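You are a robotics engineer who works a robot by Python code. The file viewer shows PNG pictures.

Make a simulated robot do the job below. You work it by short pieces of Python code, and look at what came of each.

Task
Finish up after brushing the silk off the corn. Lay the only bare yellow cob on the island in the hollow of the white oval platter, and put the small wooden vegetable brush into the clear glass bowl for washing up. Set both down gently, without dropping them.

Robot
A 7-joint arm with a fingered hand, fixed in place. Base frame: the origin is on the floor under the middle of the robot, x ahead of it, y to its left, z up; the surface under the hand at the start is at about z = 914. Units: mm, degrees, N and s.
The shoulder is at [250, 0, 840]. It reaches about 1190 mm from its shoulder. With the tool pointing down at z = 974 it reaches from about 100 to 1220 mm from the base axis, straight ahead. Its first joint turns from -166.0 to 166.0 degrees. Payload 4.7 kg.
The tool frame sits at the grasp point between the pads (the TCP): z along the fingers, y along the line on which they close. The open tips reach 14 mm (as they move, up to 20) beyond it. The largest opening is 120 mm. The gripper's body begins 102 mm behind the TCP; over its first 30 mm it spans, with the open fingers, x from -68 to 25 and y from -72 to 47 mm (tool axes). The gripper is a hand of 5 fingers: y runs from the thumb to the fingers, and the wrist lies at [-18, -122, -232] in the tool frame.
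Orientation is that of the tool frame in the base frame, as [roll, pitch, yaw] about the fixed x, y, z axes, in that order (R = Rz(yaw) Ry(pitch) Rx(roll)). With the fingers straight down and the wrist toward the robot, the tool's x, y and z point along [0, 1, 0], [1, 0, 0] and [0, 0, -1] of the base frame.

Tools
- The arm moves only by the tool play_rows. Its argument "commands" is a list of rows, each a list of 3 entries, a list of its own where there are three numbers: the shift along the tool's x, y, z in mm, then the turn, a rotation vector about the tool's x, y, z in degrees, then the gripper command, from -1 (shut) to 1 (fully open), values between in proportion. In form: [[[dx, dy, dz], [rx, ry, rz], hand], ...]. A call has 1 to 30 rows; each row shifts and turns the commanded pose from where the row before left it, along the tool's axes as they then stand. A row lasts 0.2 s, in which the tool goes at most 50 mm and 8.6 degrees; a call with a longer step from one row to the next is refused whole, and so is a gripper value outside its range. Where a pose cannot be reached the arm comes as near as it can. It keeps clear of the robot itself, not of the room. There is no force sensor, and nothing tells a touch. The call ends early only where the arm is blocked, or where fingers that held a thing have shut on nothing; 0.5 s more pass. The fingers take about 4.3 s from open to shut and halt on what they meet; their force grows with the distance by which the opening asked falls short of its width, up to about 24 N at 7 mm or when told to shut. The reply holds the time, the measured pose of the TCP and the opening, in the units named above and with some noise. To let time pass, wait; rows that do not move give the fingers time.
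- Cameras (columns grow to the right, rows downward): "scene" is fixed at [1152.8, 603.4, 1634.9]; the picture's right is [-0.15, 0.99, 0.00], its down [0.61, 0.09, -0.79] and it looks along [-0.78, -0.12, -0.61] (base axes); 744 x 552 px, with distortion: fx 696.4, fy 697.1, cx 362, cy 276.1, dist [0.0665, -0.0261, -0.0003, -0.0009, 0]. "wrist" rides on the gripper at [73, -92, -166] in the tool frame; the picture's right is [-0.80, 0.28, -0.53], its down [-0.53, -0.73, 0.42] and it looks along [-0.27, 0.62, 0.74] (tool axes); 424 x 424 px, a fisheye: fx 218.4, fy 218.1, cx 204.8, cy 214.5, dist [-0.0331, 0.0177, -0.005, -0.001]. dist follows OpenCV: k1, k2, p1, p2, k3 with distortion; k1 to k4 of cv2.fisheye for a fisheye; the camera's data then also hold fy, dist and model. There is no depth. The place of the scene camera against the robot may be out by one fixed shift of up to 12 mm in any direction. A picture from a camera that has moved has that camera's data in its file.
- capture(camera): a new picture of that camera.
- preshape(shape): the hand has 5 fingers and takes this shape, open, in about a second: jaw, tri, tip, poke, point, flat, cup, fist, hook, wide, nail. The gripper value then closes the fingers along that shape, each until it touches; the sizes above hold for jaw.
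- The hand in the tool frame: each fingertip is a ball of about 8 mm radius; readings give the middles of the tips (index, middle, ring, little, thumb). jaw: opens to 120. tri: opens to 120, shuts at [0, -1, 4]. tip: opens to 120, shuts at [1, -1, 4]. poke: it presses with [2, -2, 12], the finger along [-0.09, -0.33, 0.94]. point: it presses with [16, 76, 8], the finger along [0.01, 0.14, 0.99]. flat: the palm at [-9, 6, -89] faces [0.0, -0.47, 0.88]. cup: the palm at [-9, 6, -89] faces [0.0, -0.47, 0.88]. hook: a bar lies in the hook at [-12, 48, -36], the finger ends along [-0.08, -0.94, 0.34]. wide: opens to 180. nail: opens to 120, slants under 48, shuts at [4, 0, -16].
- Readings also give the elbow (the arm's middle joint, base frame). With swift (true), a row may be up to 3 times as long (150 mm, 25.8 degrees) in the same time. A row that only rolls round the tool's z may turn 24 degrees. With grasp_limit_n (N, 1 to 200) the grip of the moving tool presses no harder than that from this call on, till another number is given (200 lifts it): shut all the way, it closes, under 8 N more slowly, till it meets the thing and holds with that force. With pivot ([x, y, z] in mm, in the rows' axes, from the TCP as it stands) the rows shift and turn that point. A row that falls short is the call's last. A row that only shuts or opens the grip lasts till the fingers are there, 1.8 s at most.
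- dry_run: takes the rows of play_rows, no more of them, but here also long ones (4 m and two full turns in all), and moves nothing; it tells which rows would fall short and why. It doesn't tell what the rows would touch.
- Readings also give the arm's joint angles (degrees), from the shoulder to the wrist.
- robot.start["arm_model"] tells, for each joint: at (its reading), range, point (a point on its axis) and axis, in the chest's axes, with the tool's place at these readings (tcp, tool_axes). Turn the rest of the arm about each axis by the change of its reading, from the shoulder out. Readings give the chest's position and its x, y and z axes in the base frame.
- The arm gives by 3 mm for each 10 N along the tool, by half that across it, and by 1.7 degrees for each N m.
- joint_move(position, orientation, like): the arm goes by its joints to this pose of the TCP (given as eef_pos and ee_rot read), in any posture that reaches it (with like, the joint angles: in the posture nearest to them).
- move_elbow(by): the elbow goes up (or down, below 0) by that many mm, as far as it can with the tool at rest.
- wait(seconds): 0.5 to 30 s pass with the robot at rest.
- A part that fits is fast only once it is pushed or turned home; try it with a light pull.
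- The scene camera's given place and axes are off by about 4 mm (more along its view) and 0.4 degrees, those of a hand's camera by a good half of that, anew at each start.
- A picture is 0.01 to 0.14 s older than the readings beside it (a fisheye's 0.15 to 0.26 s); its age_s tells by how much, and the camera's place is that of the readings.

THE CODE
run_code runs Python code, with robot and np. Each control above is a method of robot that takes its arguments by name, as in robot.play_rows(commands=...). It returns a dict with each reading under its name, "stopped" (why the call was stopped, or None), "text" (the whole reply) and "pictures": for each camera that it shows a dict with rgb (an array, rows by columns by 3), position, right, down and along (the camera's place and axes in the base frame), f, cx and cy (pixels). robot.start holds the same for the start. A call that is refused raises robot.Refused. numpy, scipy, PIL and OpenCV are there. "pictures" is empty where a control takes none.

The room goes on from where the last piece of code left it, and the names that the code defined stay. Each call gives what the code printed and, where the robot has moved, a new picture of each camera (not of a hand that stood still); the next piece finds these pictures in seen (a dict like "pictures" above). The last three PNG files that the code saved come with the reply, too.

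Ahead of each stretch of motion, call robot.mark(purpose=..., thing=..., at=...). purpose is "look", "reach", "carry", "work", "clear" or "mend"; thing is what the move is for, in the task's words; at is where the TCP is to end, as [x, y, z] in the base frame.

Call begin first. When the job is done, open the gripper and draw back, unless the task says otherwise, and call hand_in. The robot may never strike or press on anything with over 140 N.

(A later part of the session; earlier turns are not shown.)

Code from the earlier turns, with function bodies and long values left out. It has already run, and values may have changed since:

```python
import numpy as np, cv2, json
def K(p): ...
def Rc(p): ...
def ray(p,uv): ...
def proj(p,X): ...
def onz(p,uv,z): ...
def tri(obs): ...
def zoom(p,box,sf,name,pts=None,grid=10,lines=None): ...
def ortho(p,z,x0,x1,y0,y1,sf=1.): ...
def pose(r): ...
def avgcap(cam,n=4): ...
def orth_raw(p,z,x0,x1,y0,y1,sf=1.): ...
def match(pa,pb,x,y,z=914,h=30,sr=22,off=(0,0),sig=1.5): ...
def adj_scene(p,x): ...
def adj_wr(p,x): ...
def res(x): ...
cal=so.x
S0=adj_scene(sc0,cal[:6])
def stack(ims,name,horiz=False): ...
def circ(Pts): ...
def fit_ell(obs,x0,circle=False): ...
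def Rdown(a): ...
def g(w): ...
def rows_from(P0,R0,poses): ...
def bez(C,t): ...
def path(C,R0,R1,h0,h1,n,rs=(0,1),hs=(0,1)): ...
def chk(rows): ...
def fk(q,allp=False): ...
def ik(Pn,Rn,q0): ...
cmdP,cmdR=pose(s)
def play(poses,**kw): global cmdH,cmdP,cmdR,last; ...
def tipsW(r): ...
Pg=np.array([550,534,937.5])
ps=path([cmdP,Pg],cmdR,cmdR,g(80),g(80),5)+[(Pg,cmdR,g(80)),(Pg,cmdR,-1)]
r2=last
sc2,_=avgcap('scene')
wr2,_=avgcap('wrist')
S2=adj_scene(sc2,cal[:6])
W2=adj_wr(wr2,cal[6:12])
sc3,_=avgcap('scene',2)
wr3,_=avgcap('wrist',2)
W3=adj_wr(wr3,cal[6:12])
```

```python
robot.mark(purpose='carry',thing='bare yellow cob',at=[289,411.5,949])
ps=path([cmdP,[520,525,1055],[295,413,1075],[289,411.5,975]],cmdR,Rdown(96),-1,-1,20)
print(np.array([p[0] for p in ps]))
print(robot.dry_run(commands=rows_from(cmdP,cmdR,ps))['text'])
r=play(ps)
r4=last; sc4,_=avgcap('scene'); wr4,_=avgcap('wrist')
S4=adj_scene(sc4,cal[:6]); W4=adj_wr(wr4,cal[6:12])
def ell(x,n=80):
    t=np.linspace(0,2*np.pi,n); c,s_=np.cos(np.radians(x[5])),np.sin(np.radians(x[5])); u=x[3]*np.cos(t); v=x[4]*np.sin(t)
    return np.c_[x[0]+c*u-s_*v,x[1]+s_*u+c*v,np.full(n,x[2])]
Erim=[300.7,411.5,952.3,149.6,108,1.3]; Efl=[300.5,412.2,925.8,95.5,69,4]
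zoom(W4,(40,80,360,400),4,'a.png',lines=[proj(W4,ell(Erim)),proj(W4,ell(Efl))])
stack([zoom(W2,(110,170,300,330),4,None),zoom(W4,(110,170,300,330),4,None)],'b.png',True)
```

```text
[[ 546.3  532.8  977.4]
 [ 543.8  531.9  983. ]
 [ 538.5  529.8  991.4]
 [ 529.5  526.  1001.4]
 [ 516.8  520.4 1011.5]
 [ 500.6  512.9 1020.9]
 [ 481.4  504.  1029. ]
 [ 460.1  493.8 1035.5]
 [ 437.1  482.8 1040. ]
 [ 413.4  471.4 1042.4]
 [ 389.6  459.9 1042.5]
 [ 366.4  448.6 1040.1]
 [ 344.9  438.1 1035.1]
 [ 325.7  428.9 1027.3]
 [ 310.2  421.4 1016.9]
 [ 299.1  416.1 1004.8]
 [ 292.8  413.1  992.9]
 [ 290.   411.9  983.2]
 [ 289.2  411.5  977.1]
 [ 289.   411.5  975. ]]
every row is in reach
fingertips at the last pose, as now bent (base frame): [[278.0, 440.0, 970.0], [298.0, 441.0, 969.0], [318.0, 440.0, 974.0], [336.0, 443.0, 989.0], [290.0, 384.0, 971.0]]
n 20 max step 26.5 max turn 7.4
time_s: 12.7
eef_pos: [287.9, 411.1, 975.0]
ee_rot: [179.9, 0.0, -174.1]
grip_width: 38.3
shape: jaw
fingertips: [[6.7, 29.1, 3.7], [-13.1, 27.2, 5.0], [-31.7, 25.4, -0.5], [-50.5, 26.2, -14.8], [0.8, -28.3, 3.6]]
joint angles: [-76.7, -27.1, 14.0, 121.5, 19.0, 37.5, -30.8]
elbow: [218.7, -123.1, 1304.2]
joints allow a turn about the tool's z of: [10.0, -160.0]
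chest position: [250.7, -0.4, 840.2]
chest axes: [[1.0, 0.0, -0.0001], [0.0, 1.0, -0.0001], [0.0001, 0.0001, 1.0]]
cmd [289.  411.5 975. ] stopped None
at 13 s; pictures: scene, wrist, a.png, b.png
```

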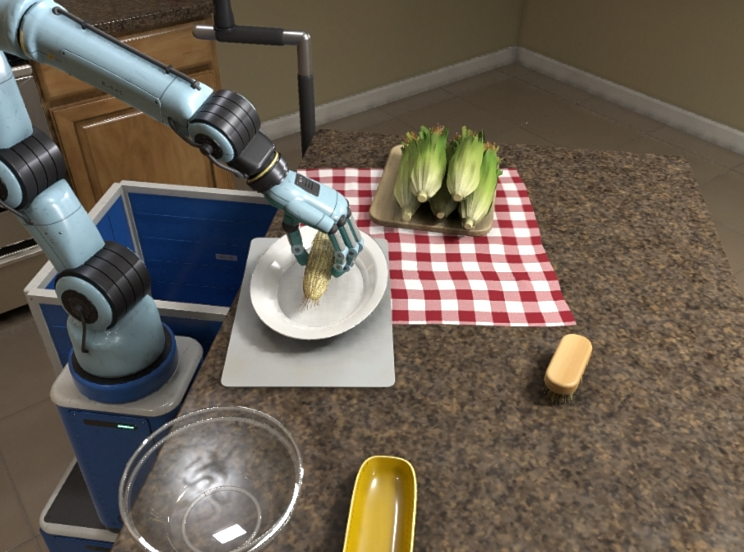

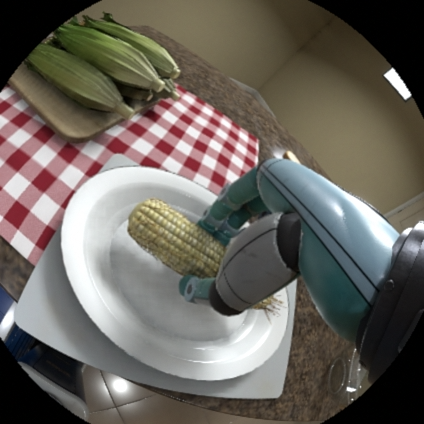

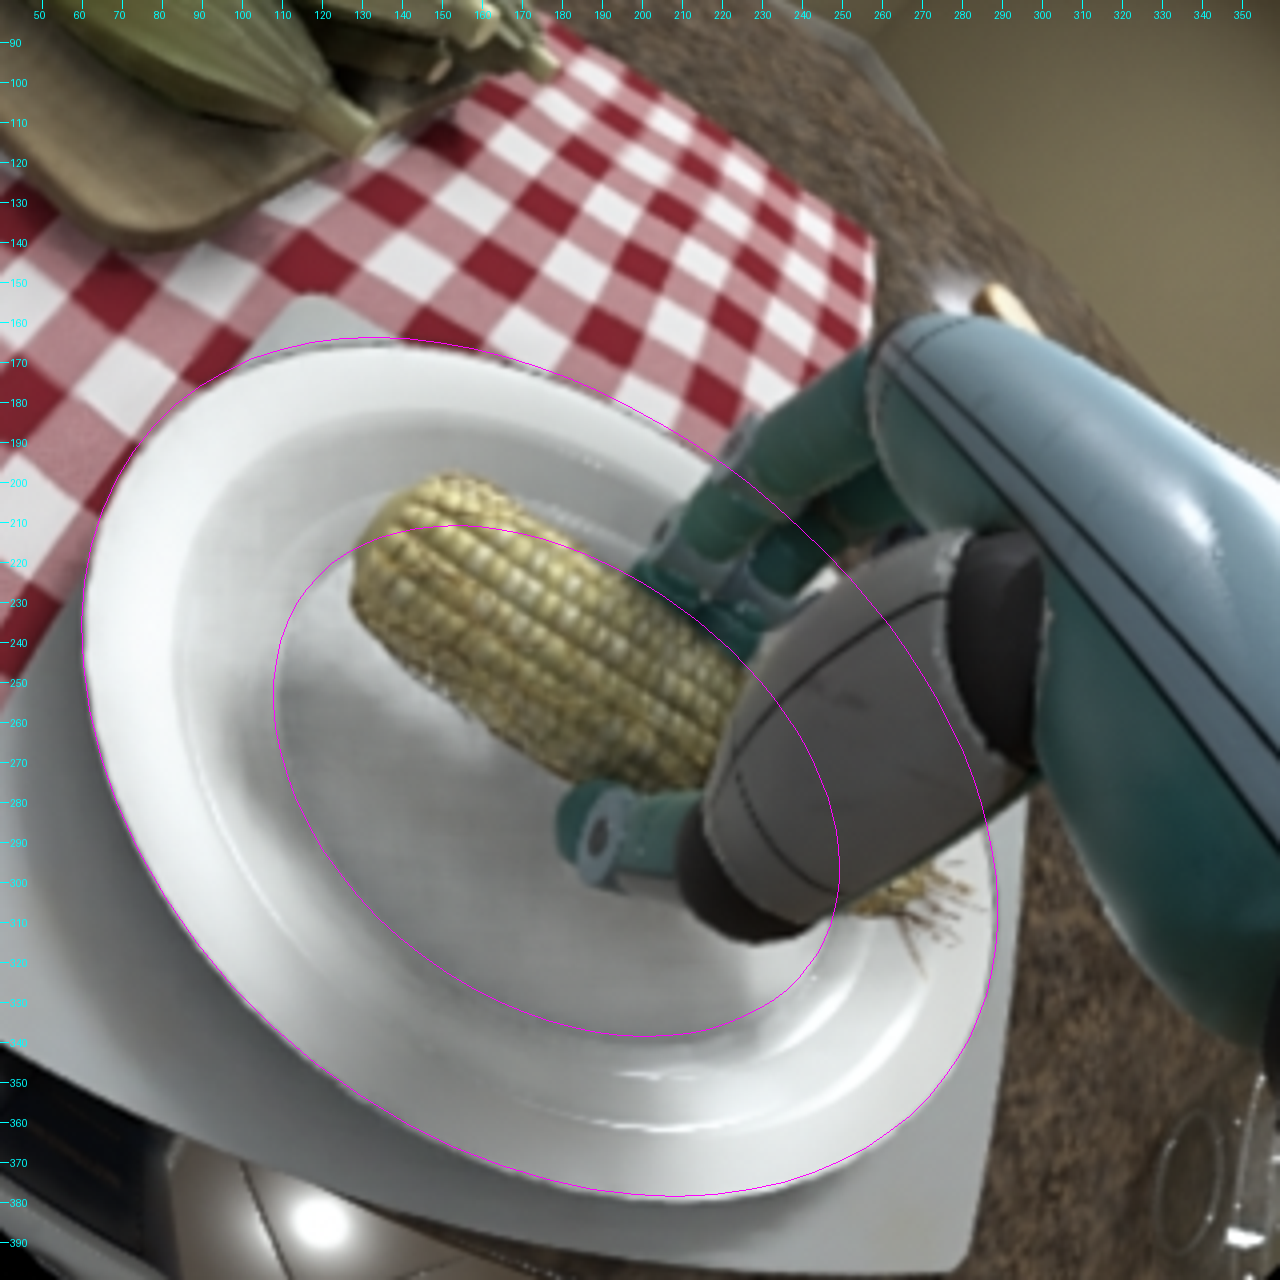

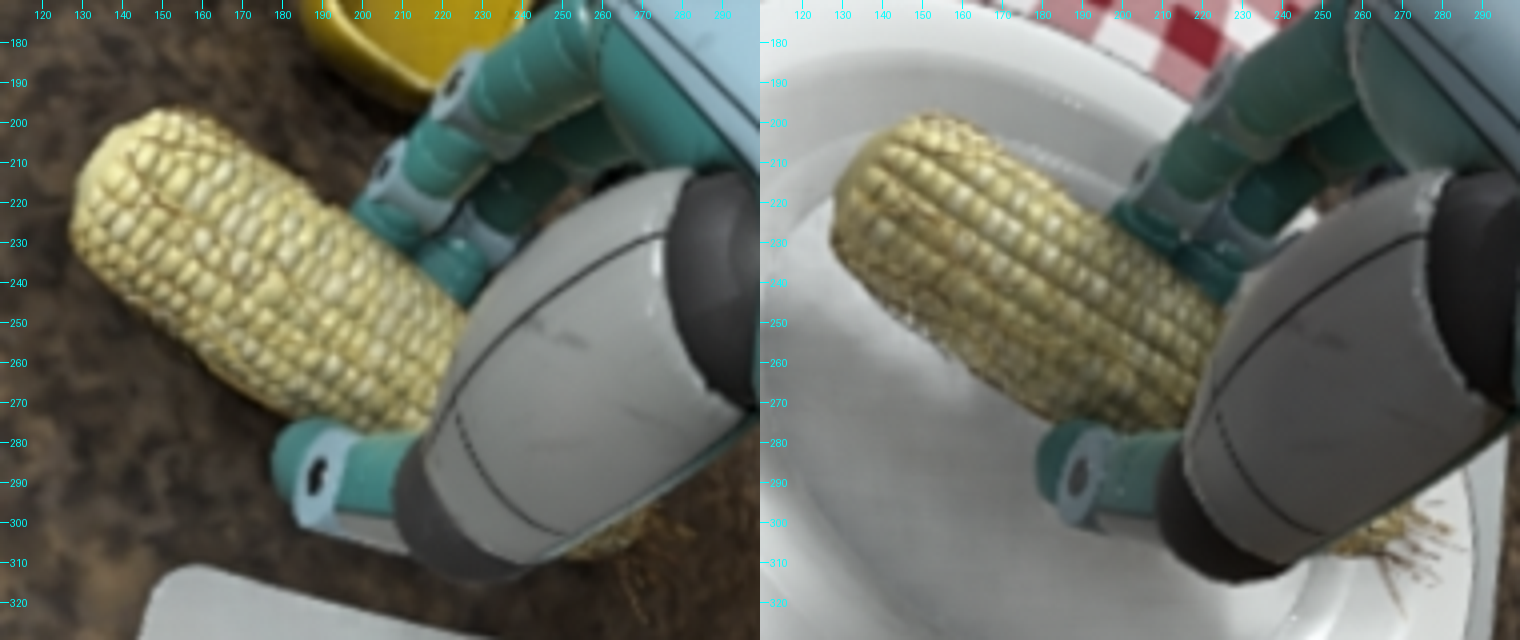

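```python
robot.mark(purpose='carry',thing='bare yellow cob',at=[290,411.5,947])
ps=[(np.array([289+k,411.5,z]),cmdR,-1) for k,z in zip([.2,.5,.8,1,1,1,1],[971,964,957.5,953,950,948.2,947])]
r=play(ps)
r5=last; sc5,_=avgcap('scene'); wr5,_=avgcap('wrist')
S5=adj_scene(sc5,cal[:6]); W5=adj_wr(wr5,cal[6:12])
zoom(S5,(235,200,405,355),7,'a.png')
stack([zoom(W4,(110,170,300,330),4,None),zoom(W5,(110,170,300,330),4,None)],'b.png',True)
```

```text
n 7 max step 7.0 max turn 0.0
time_s: 14.4
eef_pos: [290.6, 412.5, 948.4]
ee_rot: [179.8, 0.0, -174.1]
grip_width: 37.2
shape: jaw
fingertips: [[6.7, 29.1, 3.7], [-14.1, 27.8, 4.8], [-31.7, 25.4, -0.5], [-50.5, 26.2, -14.8], [1.1, -27.6, 3.9]]
joint angles: [-76.4, -27.1, 16.0, 123.3, 21.0, 34.0, -33.4]
elbow: [222.1, -113.3, 1305.6]
joints allow a turn about the tool's z of: [0.0, -160.0]
chest position: [250.6, -0.5, 840.2]
chest axes: [[1.0, 0.0, 0.0], [0.0, 1.0, 0.0001], [0.0, -0.0001, 1.0]]
cmd [290.  411.5 947. ] stopped None
at 14 s; pictures: scene, wrist, a.png, b.png
```

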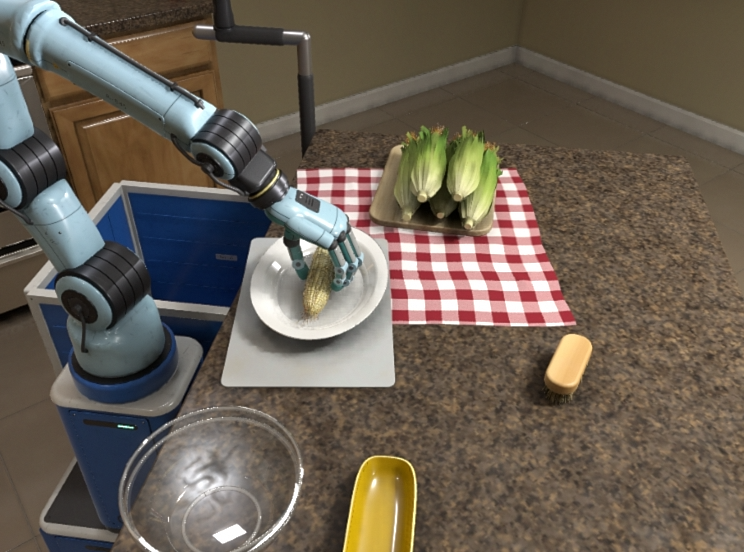

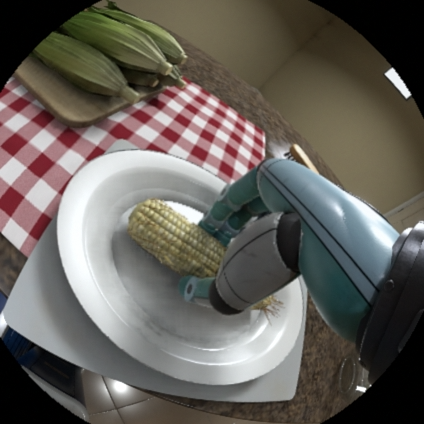

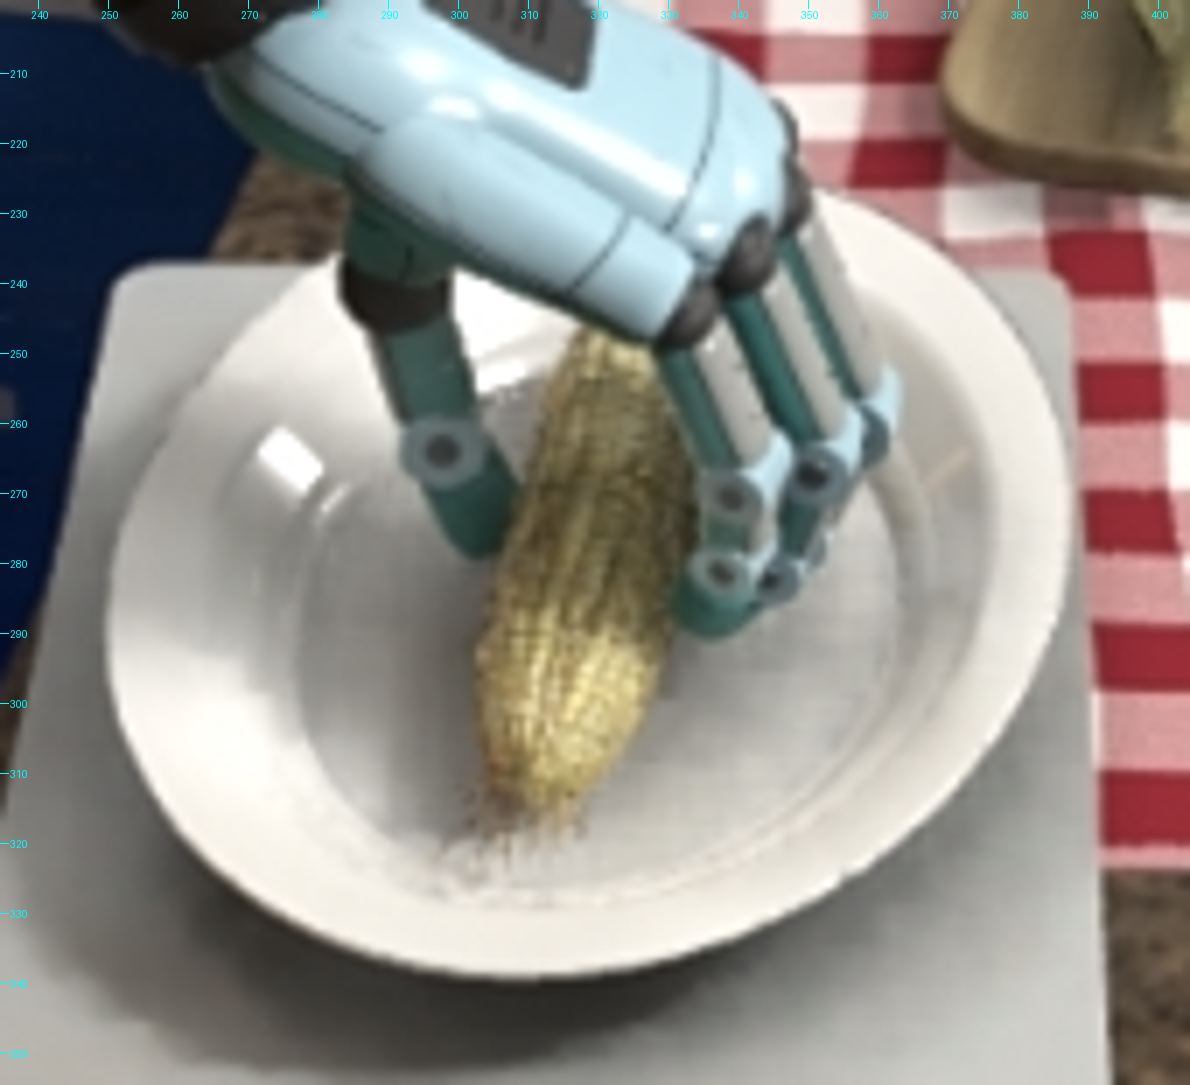

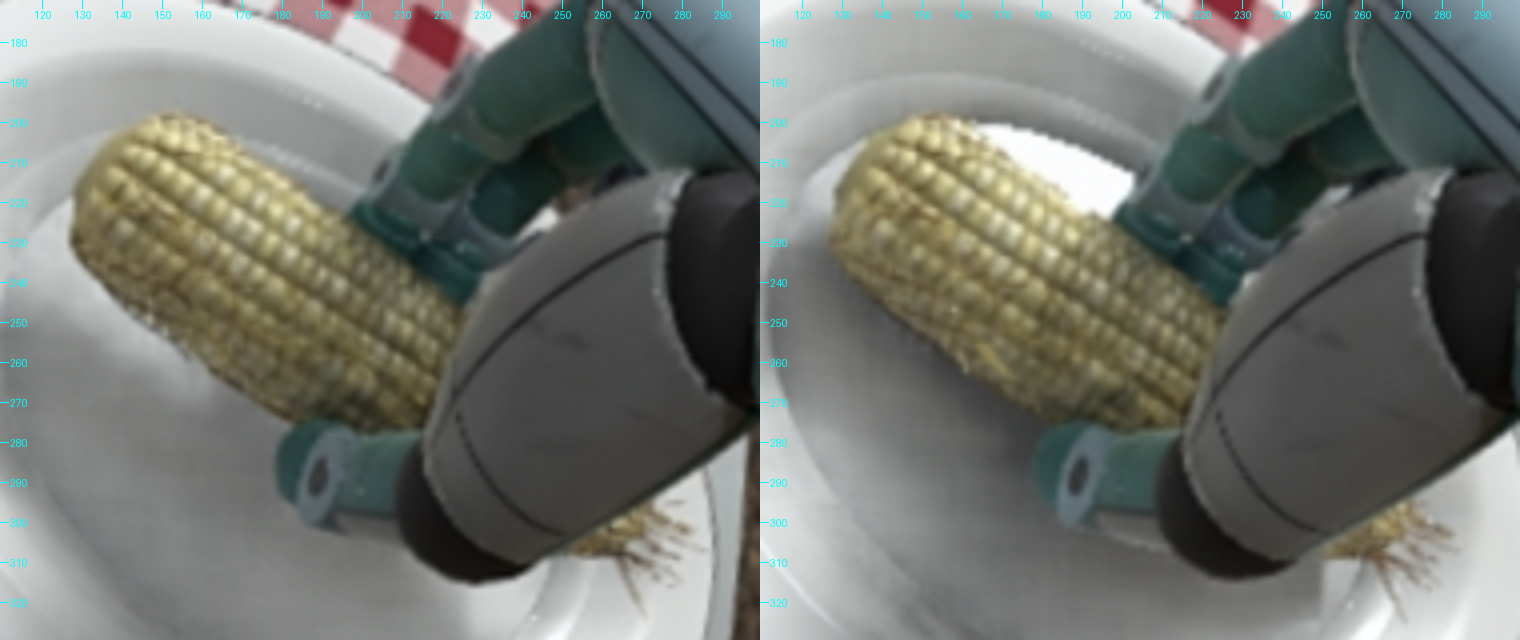

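```python
def enh(p,lo_,hi_):
    q=dict(p); q['rgb']=np.clip((p['rgb'].astype(float)-lo_)*255/(hi_-lo_),0,255).astype(np.uint8); return q
zoom(enh(W5,70,220),(90,175,290,375),6,'a.png',pts=proj(W5,ell(Efl,30)))
zoom(enh(S5,100,240),(260,235,385,340),9,'b.png',pts=proj(S5,ell(Efl,30)))
for x,y in [(180,640),(250,640),(140,580),(60,390)]:
    print(x,y,match(S0,W5,x,y,z=915.6,sr=10,h=25))
```

```text
180 640 (0.8528468012809753, array([-0.1, -2.2], dtype=float32))
250 640 (0.9591481685638428, array([-0.7, -3. ], dtype=float32))
140 580 (0.8638015389442444, array([ 1.2, -0.5], dtype=float32))
60 390 (0.6937781572341919, array([2.8, 1.2], dtype=float32))
at 14 s; pictures: a.png, b.png
```

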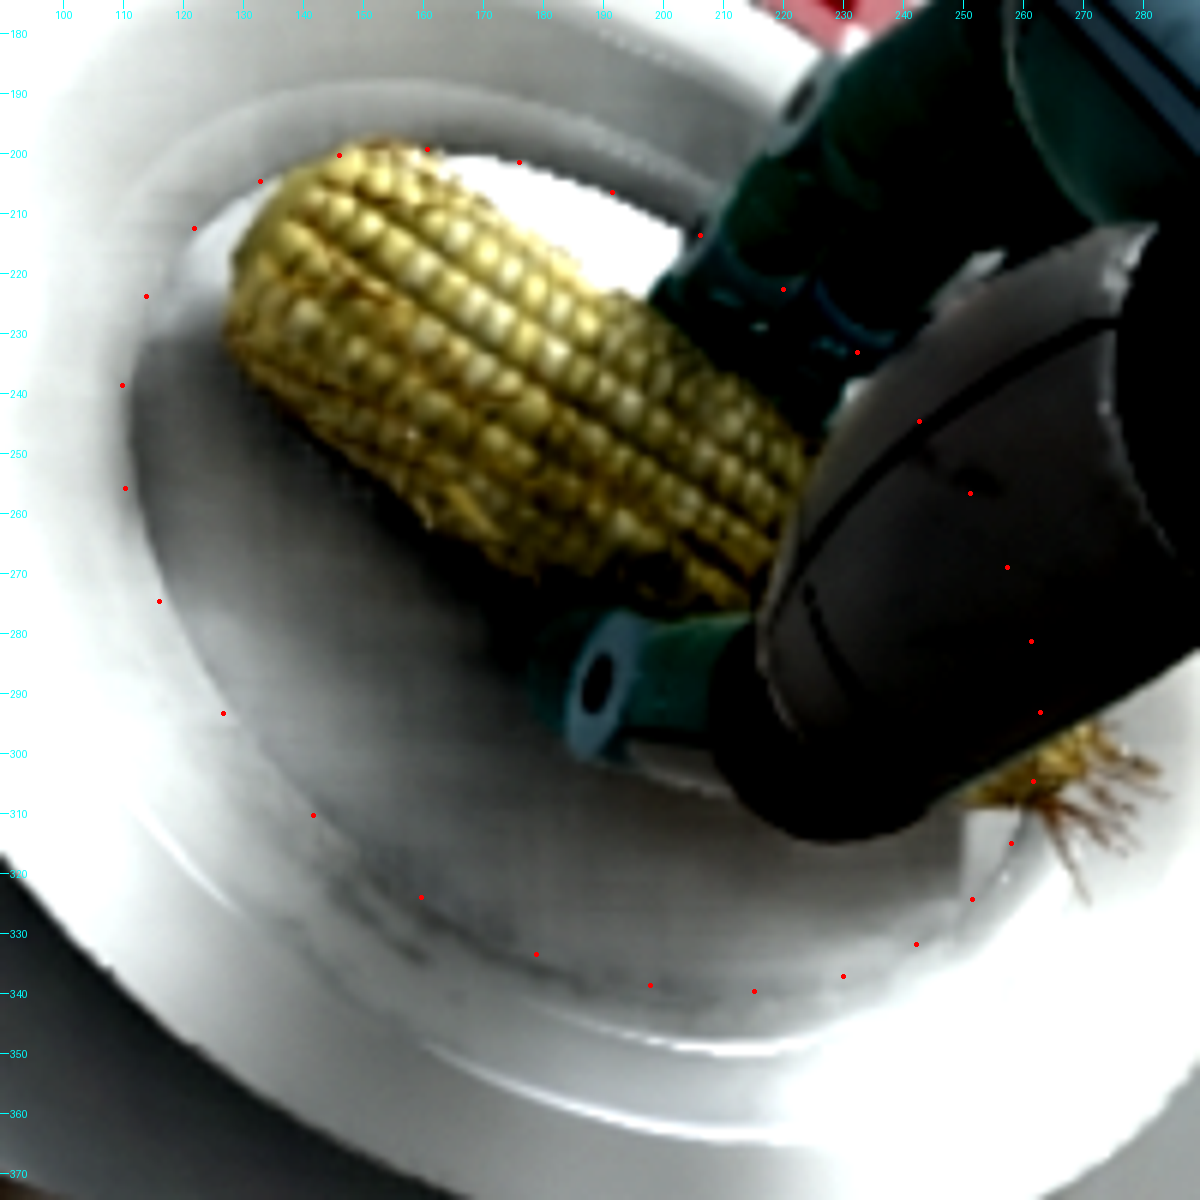

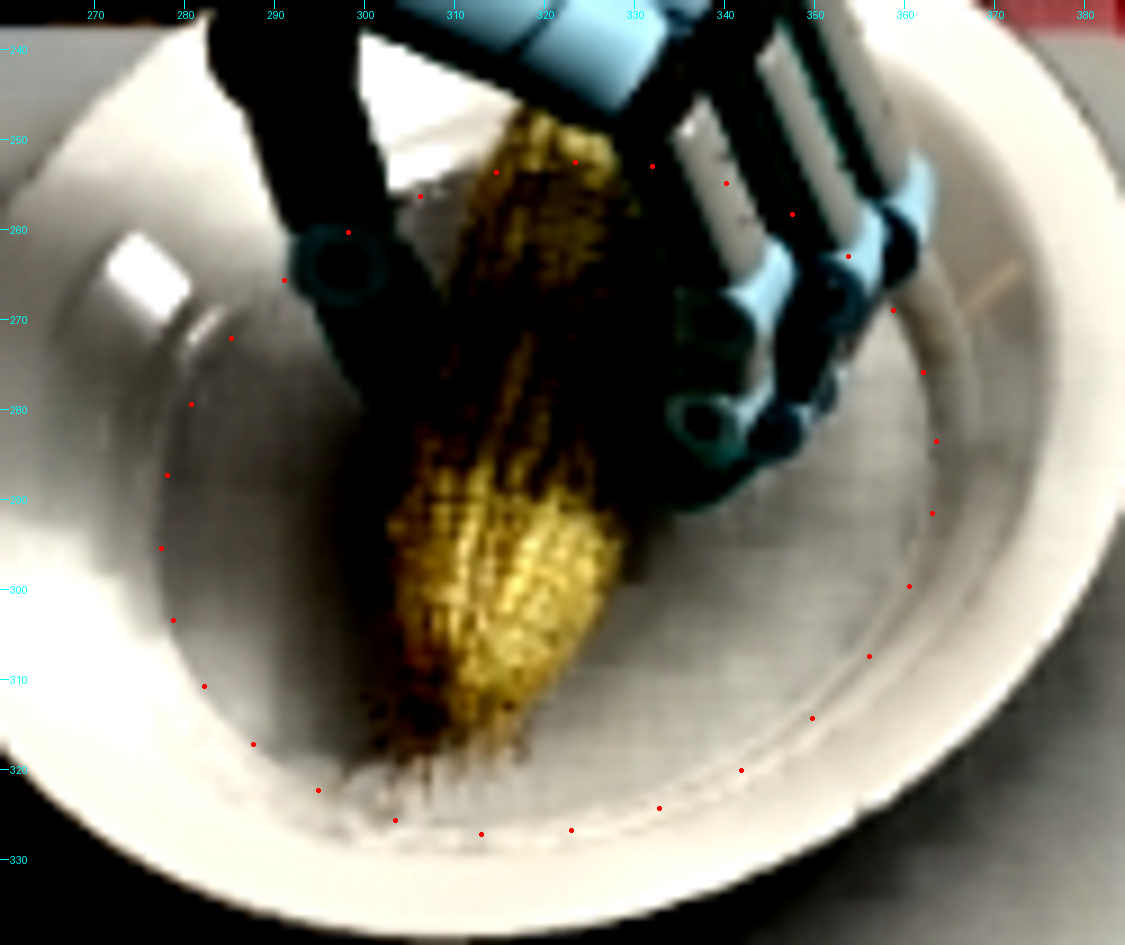

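```python
robot.mark(purpose='clear',thing='bare yellow cob',at=[290,413,1005])
Pp=np.array([290,411.5,945.8])
ps=[(Pp,cmdR,-1),(Pp,cmdR,g(46)),(Pp,cmdR,g(72)),(Pp,cmdR,g(72))]+path([Pp,[290,411.5,980],[290,413,1005]],cmdR,cmdR,g(72),g(72),4)
r=play(ps)
```

```text
n 8 max step 20.9 max turn 0.0
time_s: 17.7
eef_pos: [289.7, 411.9, 1003.8]
ee_rot: [179.8, 0.0, -174.1]
grip_width: 72.0
shape: jaw
fingertips: [[6.9, 45.1, 3.7], [-14.4, 43.8, 4.8], [-32.1, 44.7, -0.6], [-50.2, 47.4, -14.8], [0.0, -45.8, 4.4]]
joint angles: [-76.5, -26.9, 12.5, 119.0, 17.7, 41.2, -29.2]
elbow: [220.9, -125.4, 1304.1]
joints allow a turn about the tool's z of: [180.0, -160.0]
chest position: [250.7, -0.4, 840.2]
chest axes: [[1.0, 0.0, -0.0001], [0.0, 1.0, 0.0], [0.0001, 0.0, 1.0]]
cmd [ 290.  413. 1005.] stopped None
at 18 s; pictures: scene, wrist
```

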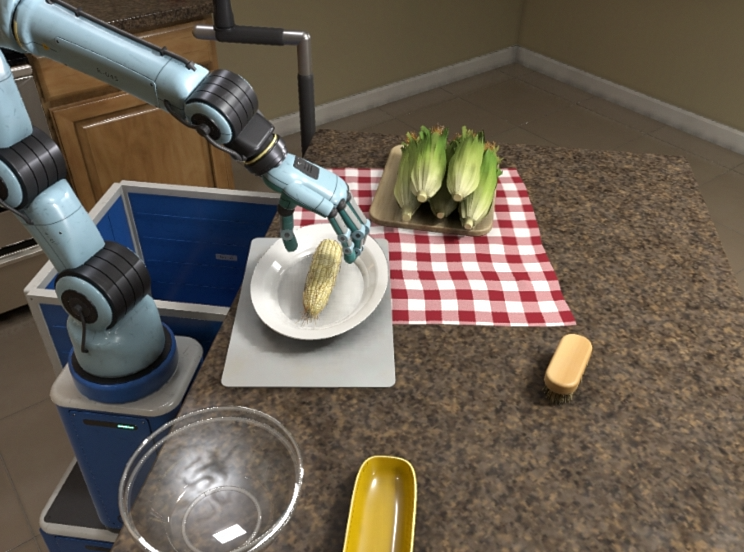

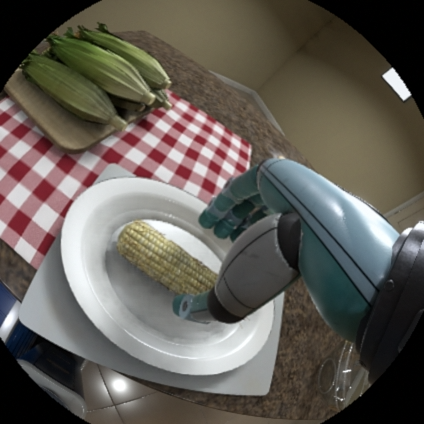

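```python
robot.mark(purpose='reach',thing='small wooden vegetable brush',at=[430,789,950])
ps=path([cmdP,[305,460,1065],[425,775,1090],[430,789,998]],cmdR,Rdown(70.5),g(72),g(72),16)
r=play(ps)
r6=last; sc6,_=avgcap('scene'); wr6,_=avgcap('wrist')
S6=adj_scene(sc6,cal[:6]); W6=adj_wr(wr6,cal[6:12])
stack([ortho(S6,955,350,520,720,860,4),ortho(W6,955,350,520,720,860,4)],'a.png',True)
zoom(S6,(505,255,655,420),7,'b.png',pts=proj(S6,tipsW(r6)))
```

```text
n 16 max step 42.3 max turn 2.5
time_s: 21.2
eef_pos: [429.9, 789.5, 998.3]
ee_rot: [-179.9, -0.1, 160.6]
grip_width: 72.0
shape: jaw
fingertips: [[6.9, 45.1, 3.7], [-14.4, 43.8, 4.8], [-32.1, 44.7, -0.6], [-50.2, 47.4, -14.8], [0.0, -45.8, 4.4]]
joint angles: [-76.9, 22.4, 7.7, 68.6, -5.2, 44.6, 8.8]
elbow: [304.9, 244.4, 1253.7]
joints allow a turn about the tool's z of: [90.0, -90.0]
chest position: [250.7, -0.3, 840.2]
chest axes: [[1.0, 0.0, -0.0001], [0.0, 1.0, -0.0002], [0.0001, 0.0002, 1.0]]
cmd [430. 789. 998.] stopped None
at 21 s; pictures: scene, wrist, a.png, b.png
```

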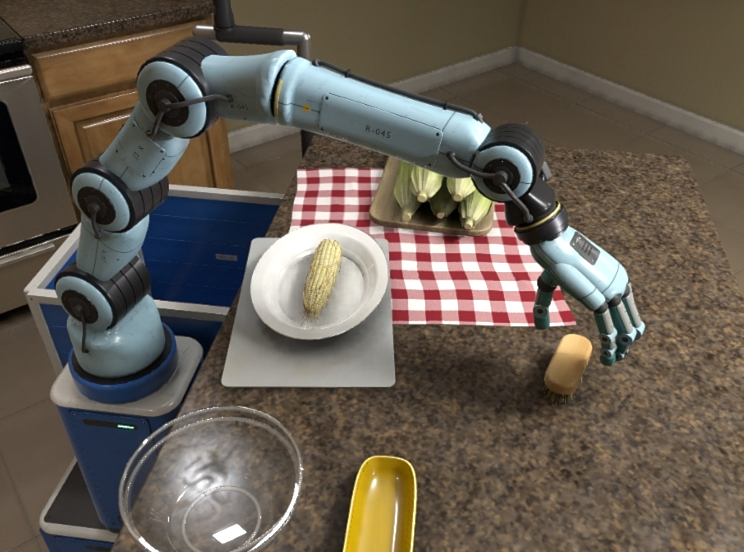

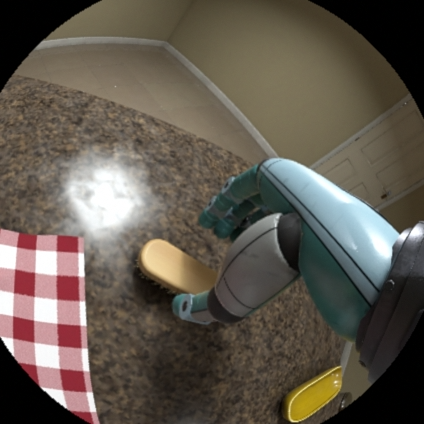

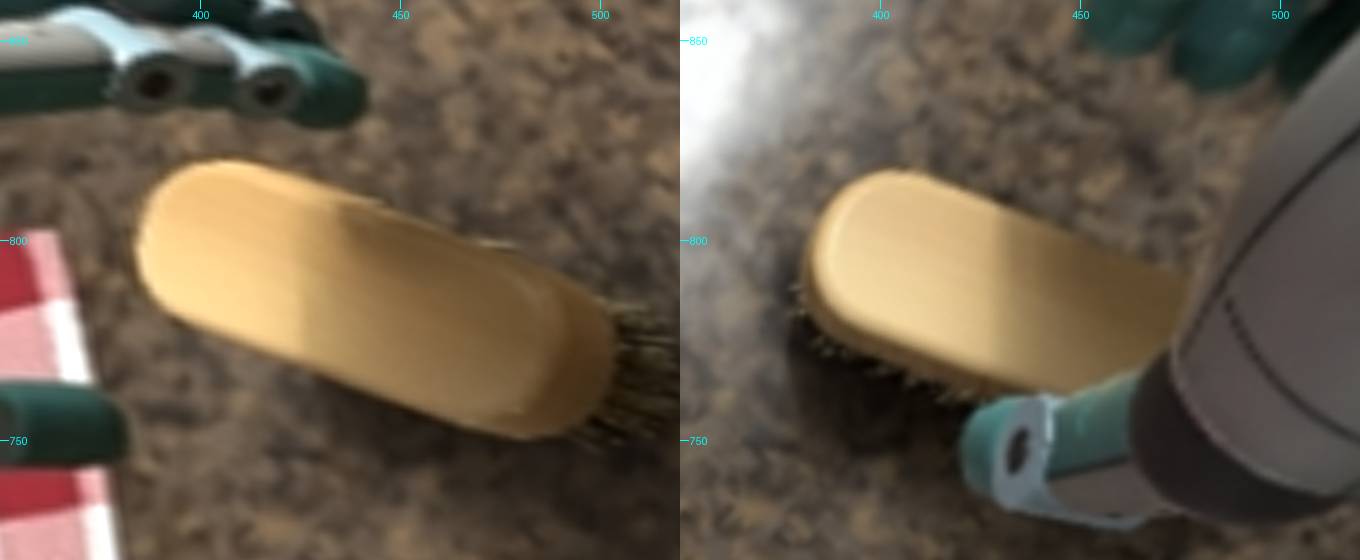

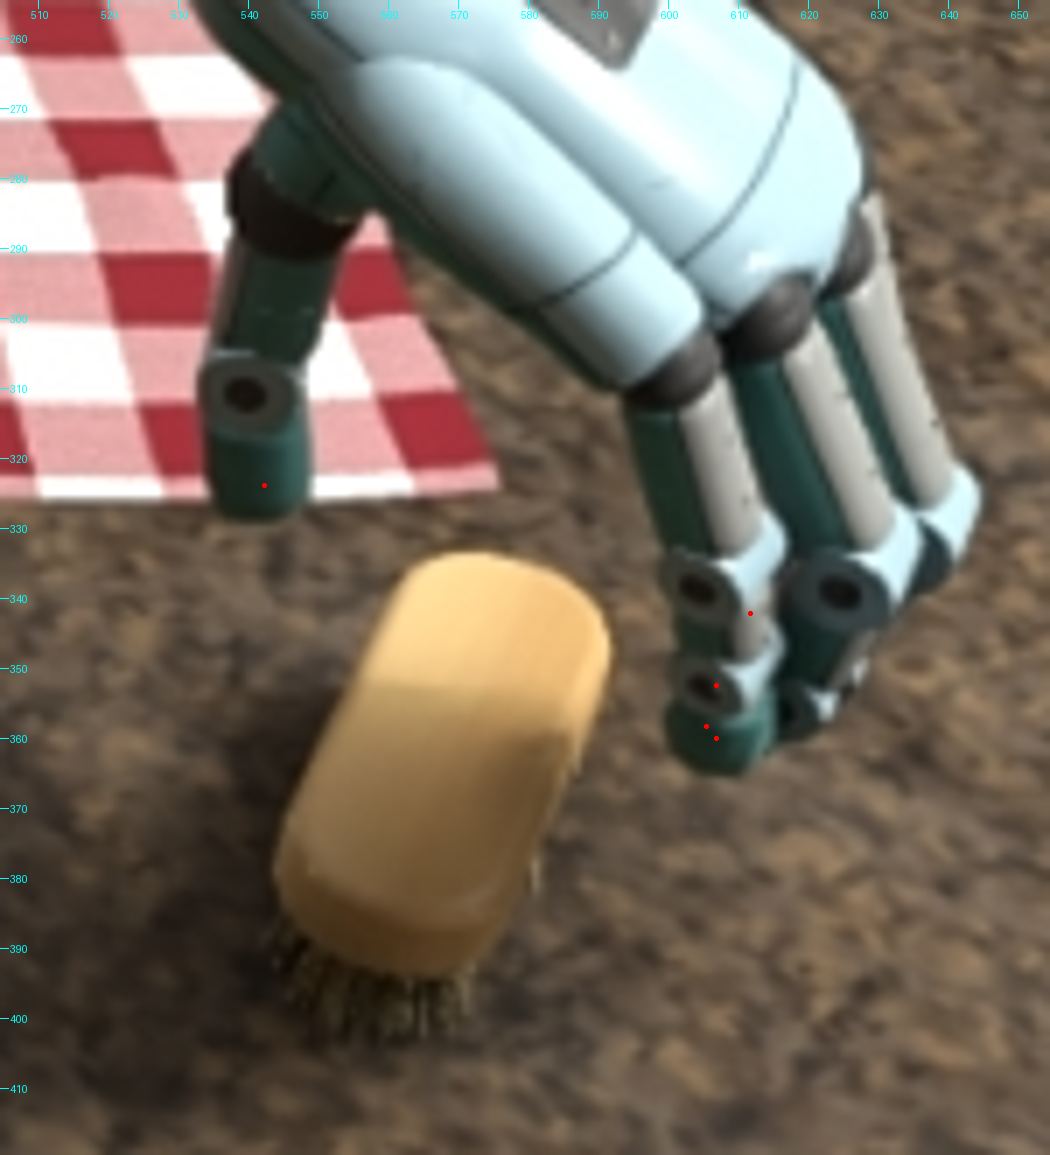

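```python
Pg=np.array([429,787,948.5])
robot.mark(purpose='reach',thing='small wooden vegetable brush',at=list(map(float,Pg)))
ps=path([cmdP,Pg],cmdR,cmdR,g(72),g(72),4)+[(Pg,cmdR,g(72)),(Pg,cmdR,-1)]
r=play(ps,grasp_limit_n=12)
r7=last; sc7,_=avgcap('scene'); wr7,_=avgcap('wrist')
S7=adj_scene(sc7,cal[:6]); W7=adj_wr(wr7,cal[6:12])
zoom(W7,(120,170,300,330),6,'a.png',pts=proj(W7,tipsW(r7)))
zoom(S7,(505,295,655,420),7,'b.png',pts=proj(S7,tipsW(r7)))
```

```text
n 6 max step 17.5 max turn 0.0
time_s: 24.5
eef_pos: [427.7, 786.3, 947.0]
ee_rot: [-180.0, 0.0, 160.8]
grip_width: 38.3
shape: jaw
fingertips: [[7.7, 28.6, 4.6], [-12.6, 27.4, 5.3], [-33.0, 26.1, -0.6], [-50.2, 25.5, -14.4], [0.8, -29.4, 2.3]]
joint angles: [-76.9, 21.2, 10.9, 72.9, -5.9, 38.3, 9.7]
elbow: [307.4, 247.0, 1252.7]
joints allow a turn about the tool's z of: [100.0, -110.0]
chest position: [250.7, -0.3, 840.2]
chest axes: [[1.0, 0.0, -0.0001], [0.0, 1.0, -0.0002], [0.0001, 0.0002, 1.0]]
cmd [429.  787.  948.5] stopped None
at 25 s; pictures: scene, wrist, a.png, b.png
```

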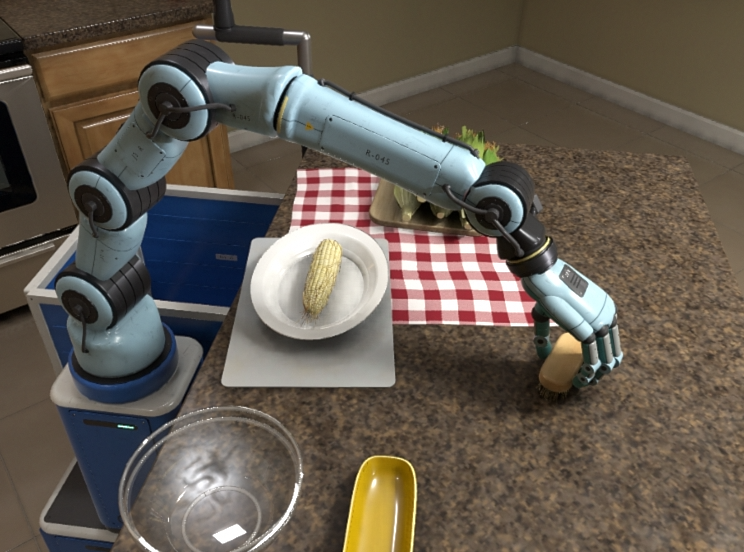

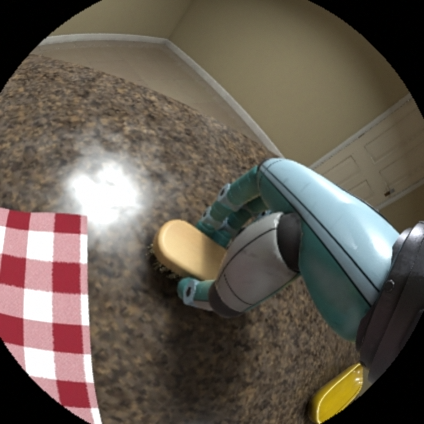

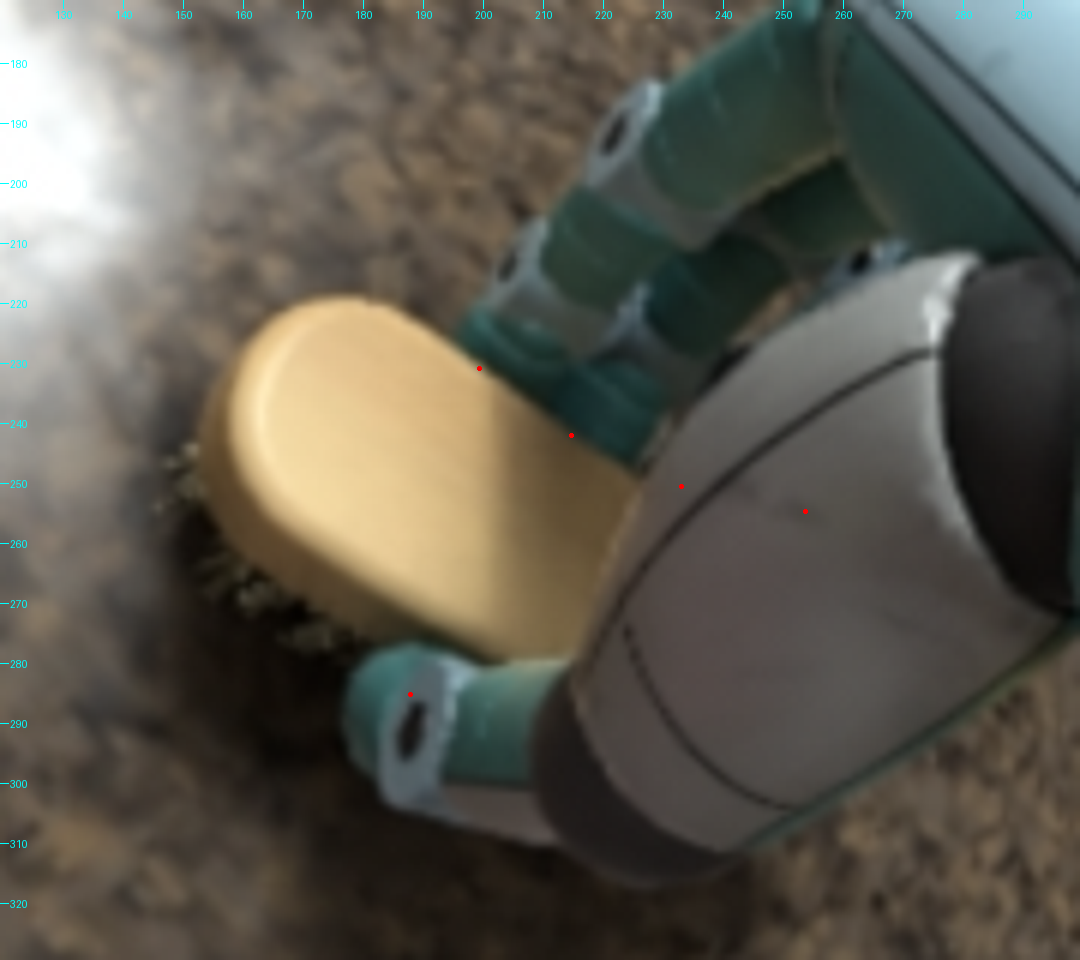

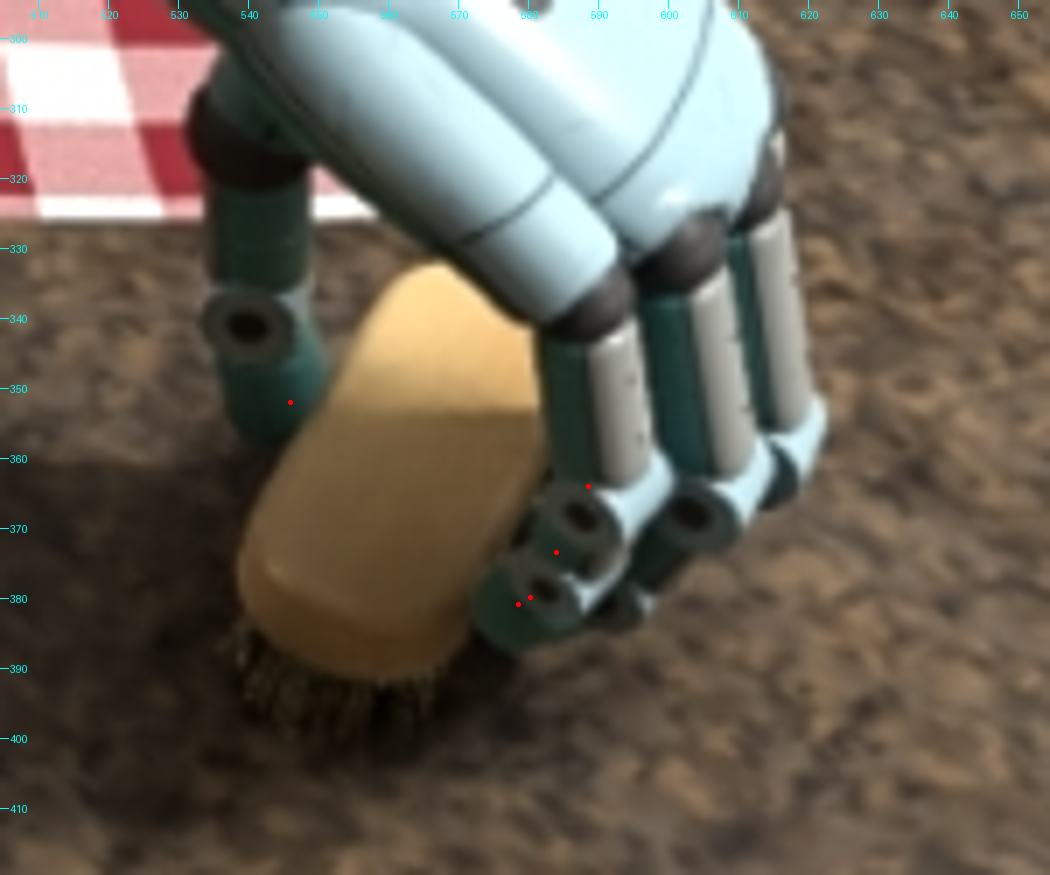

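```python
stack([ortho(S7,955,350,520,720,860,4),ortho(W7,955,350,520,720,860,4)],'a.png',True)
def ring(c,r_,z,n=60): return np.array([[c[0]+r_*np.cos(t),c[1]+r_*np.sin(t),z] for t in np.linspace(0,2*np.pi,n)])
bc=(722,379.5)
zoom(enh(W4,20,160),(310,325,385,410),10,'b.png',pts=np.vstack([proj(W4,ring(bc,43,916,24)),proj(W4,ring(bc,97,1000,40))]))
zoom(enh(S0,40,170),(105,392,320,552),6,'c.png',pts=np.vstack([proj(S0,ring(bc,43,916,24)),proj(S0,ring(bc,97,1000,40))]))
ps=path([cmdP,[429,787,1130],[600,560,1120],[716,381,1062]],cmdR,Rdown(66),-1,-1,24)
print(np.array([p[0] for p in ps])); rows=rows_from(cmdP,cmdR,ps+[(np.array([716,381,955.]),Rdown(66),-1)]); chk(rows[:-1])
print(robot.dry_run(commands=rows)['text'])
```

```text
[[ 429.   787.   951. ]
 [ 429.2  786.8  958.4]
 [ 429.9  785.8  970.5]
 [ 431.9  783.1  986.9]
 [ 436.2  777.3 1006.7]
 [ 444.   767.  1028. ]
 [ 455.7  751.1 1048.5]
 [ 471.3  730.2 1066.1]
 [ 489.7  705.1 1079.7]
 [ 510.1  677.2 1089.5]
 [ 531.6  647.5 1095.6]
 [ 553.6  616.9 1098.8]
 [ 575.6  586.2 1099.4]
 [ 597.1  555.8 1098. ]
 [ 617.6  526.5 1095.1]
 [ 636.9  498.8 1091.1]
 [ 654.5  473.1 1086.3]
 [ 670.3  449.9 1081.2]
 [ 684.   429.6 1076.2]
 [ 695.4  412.5 1071.6]
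 [ 704.3  398.9 1067.6]
 [ 710.8  389.  1064.6]
 [ 714.7  383.  1062.6]
 [ 716.   381.  1062. ]]
n 24 max step 37.8 max turn 0.3
every row is in reach
fingertips at the last pose, as now bent (base frame): [[720.0, 410.0, 949.0], [738.0, 401.0, 949.0], [756.0, 392.0, 954.0], [772.0, 383.0, 968.0], [702.0, 354.0, 951.0]]
at 25 s; pictures: scene, wrist, a.png, b.png, c.png
```

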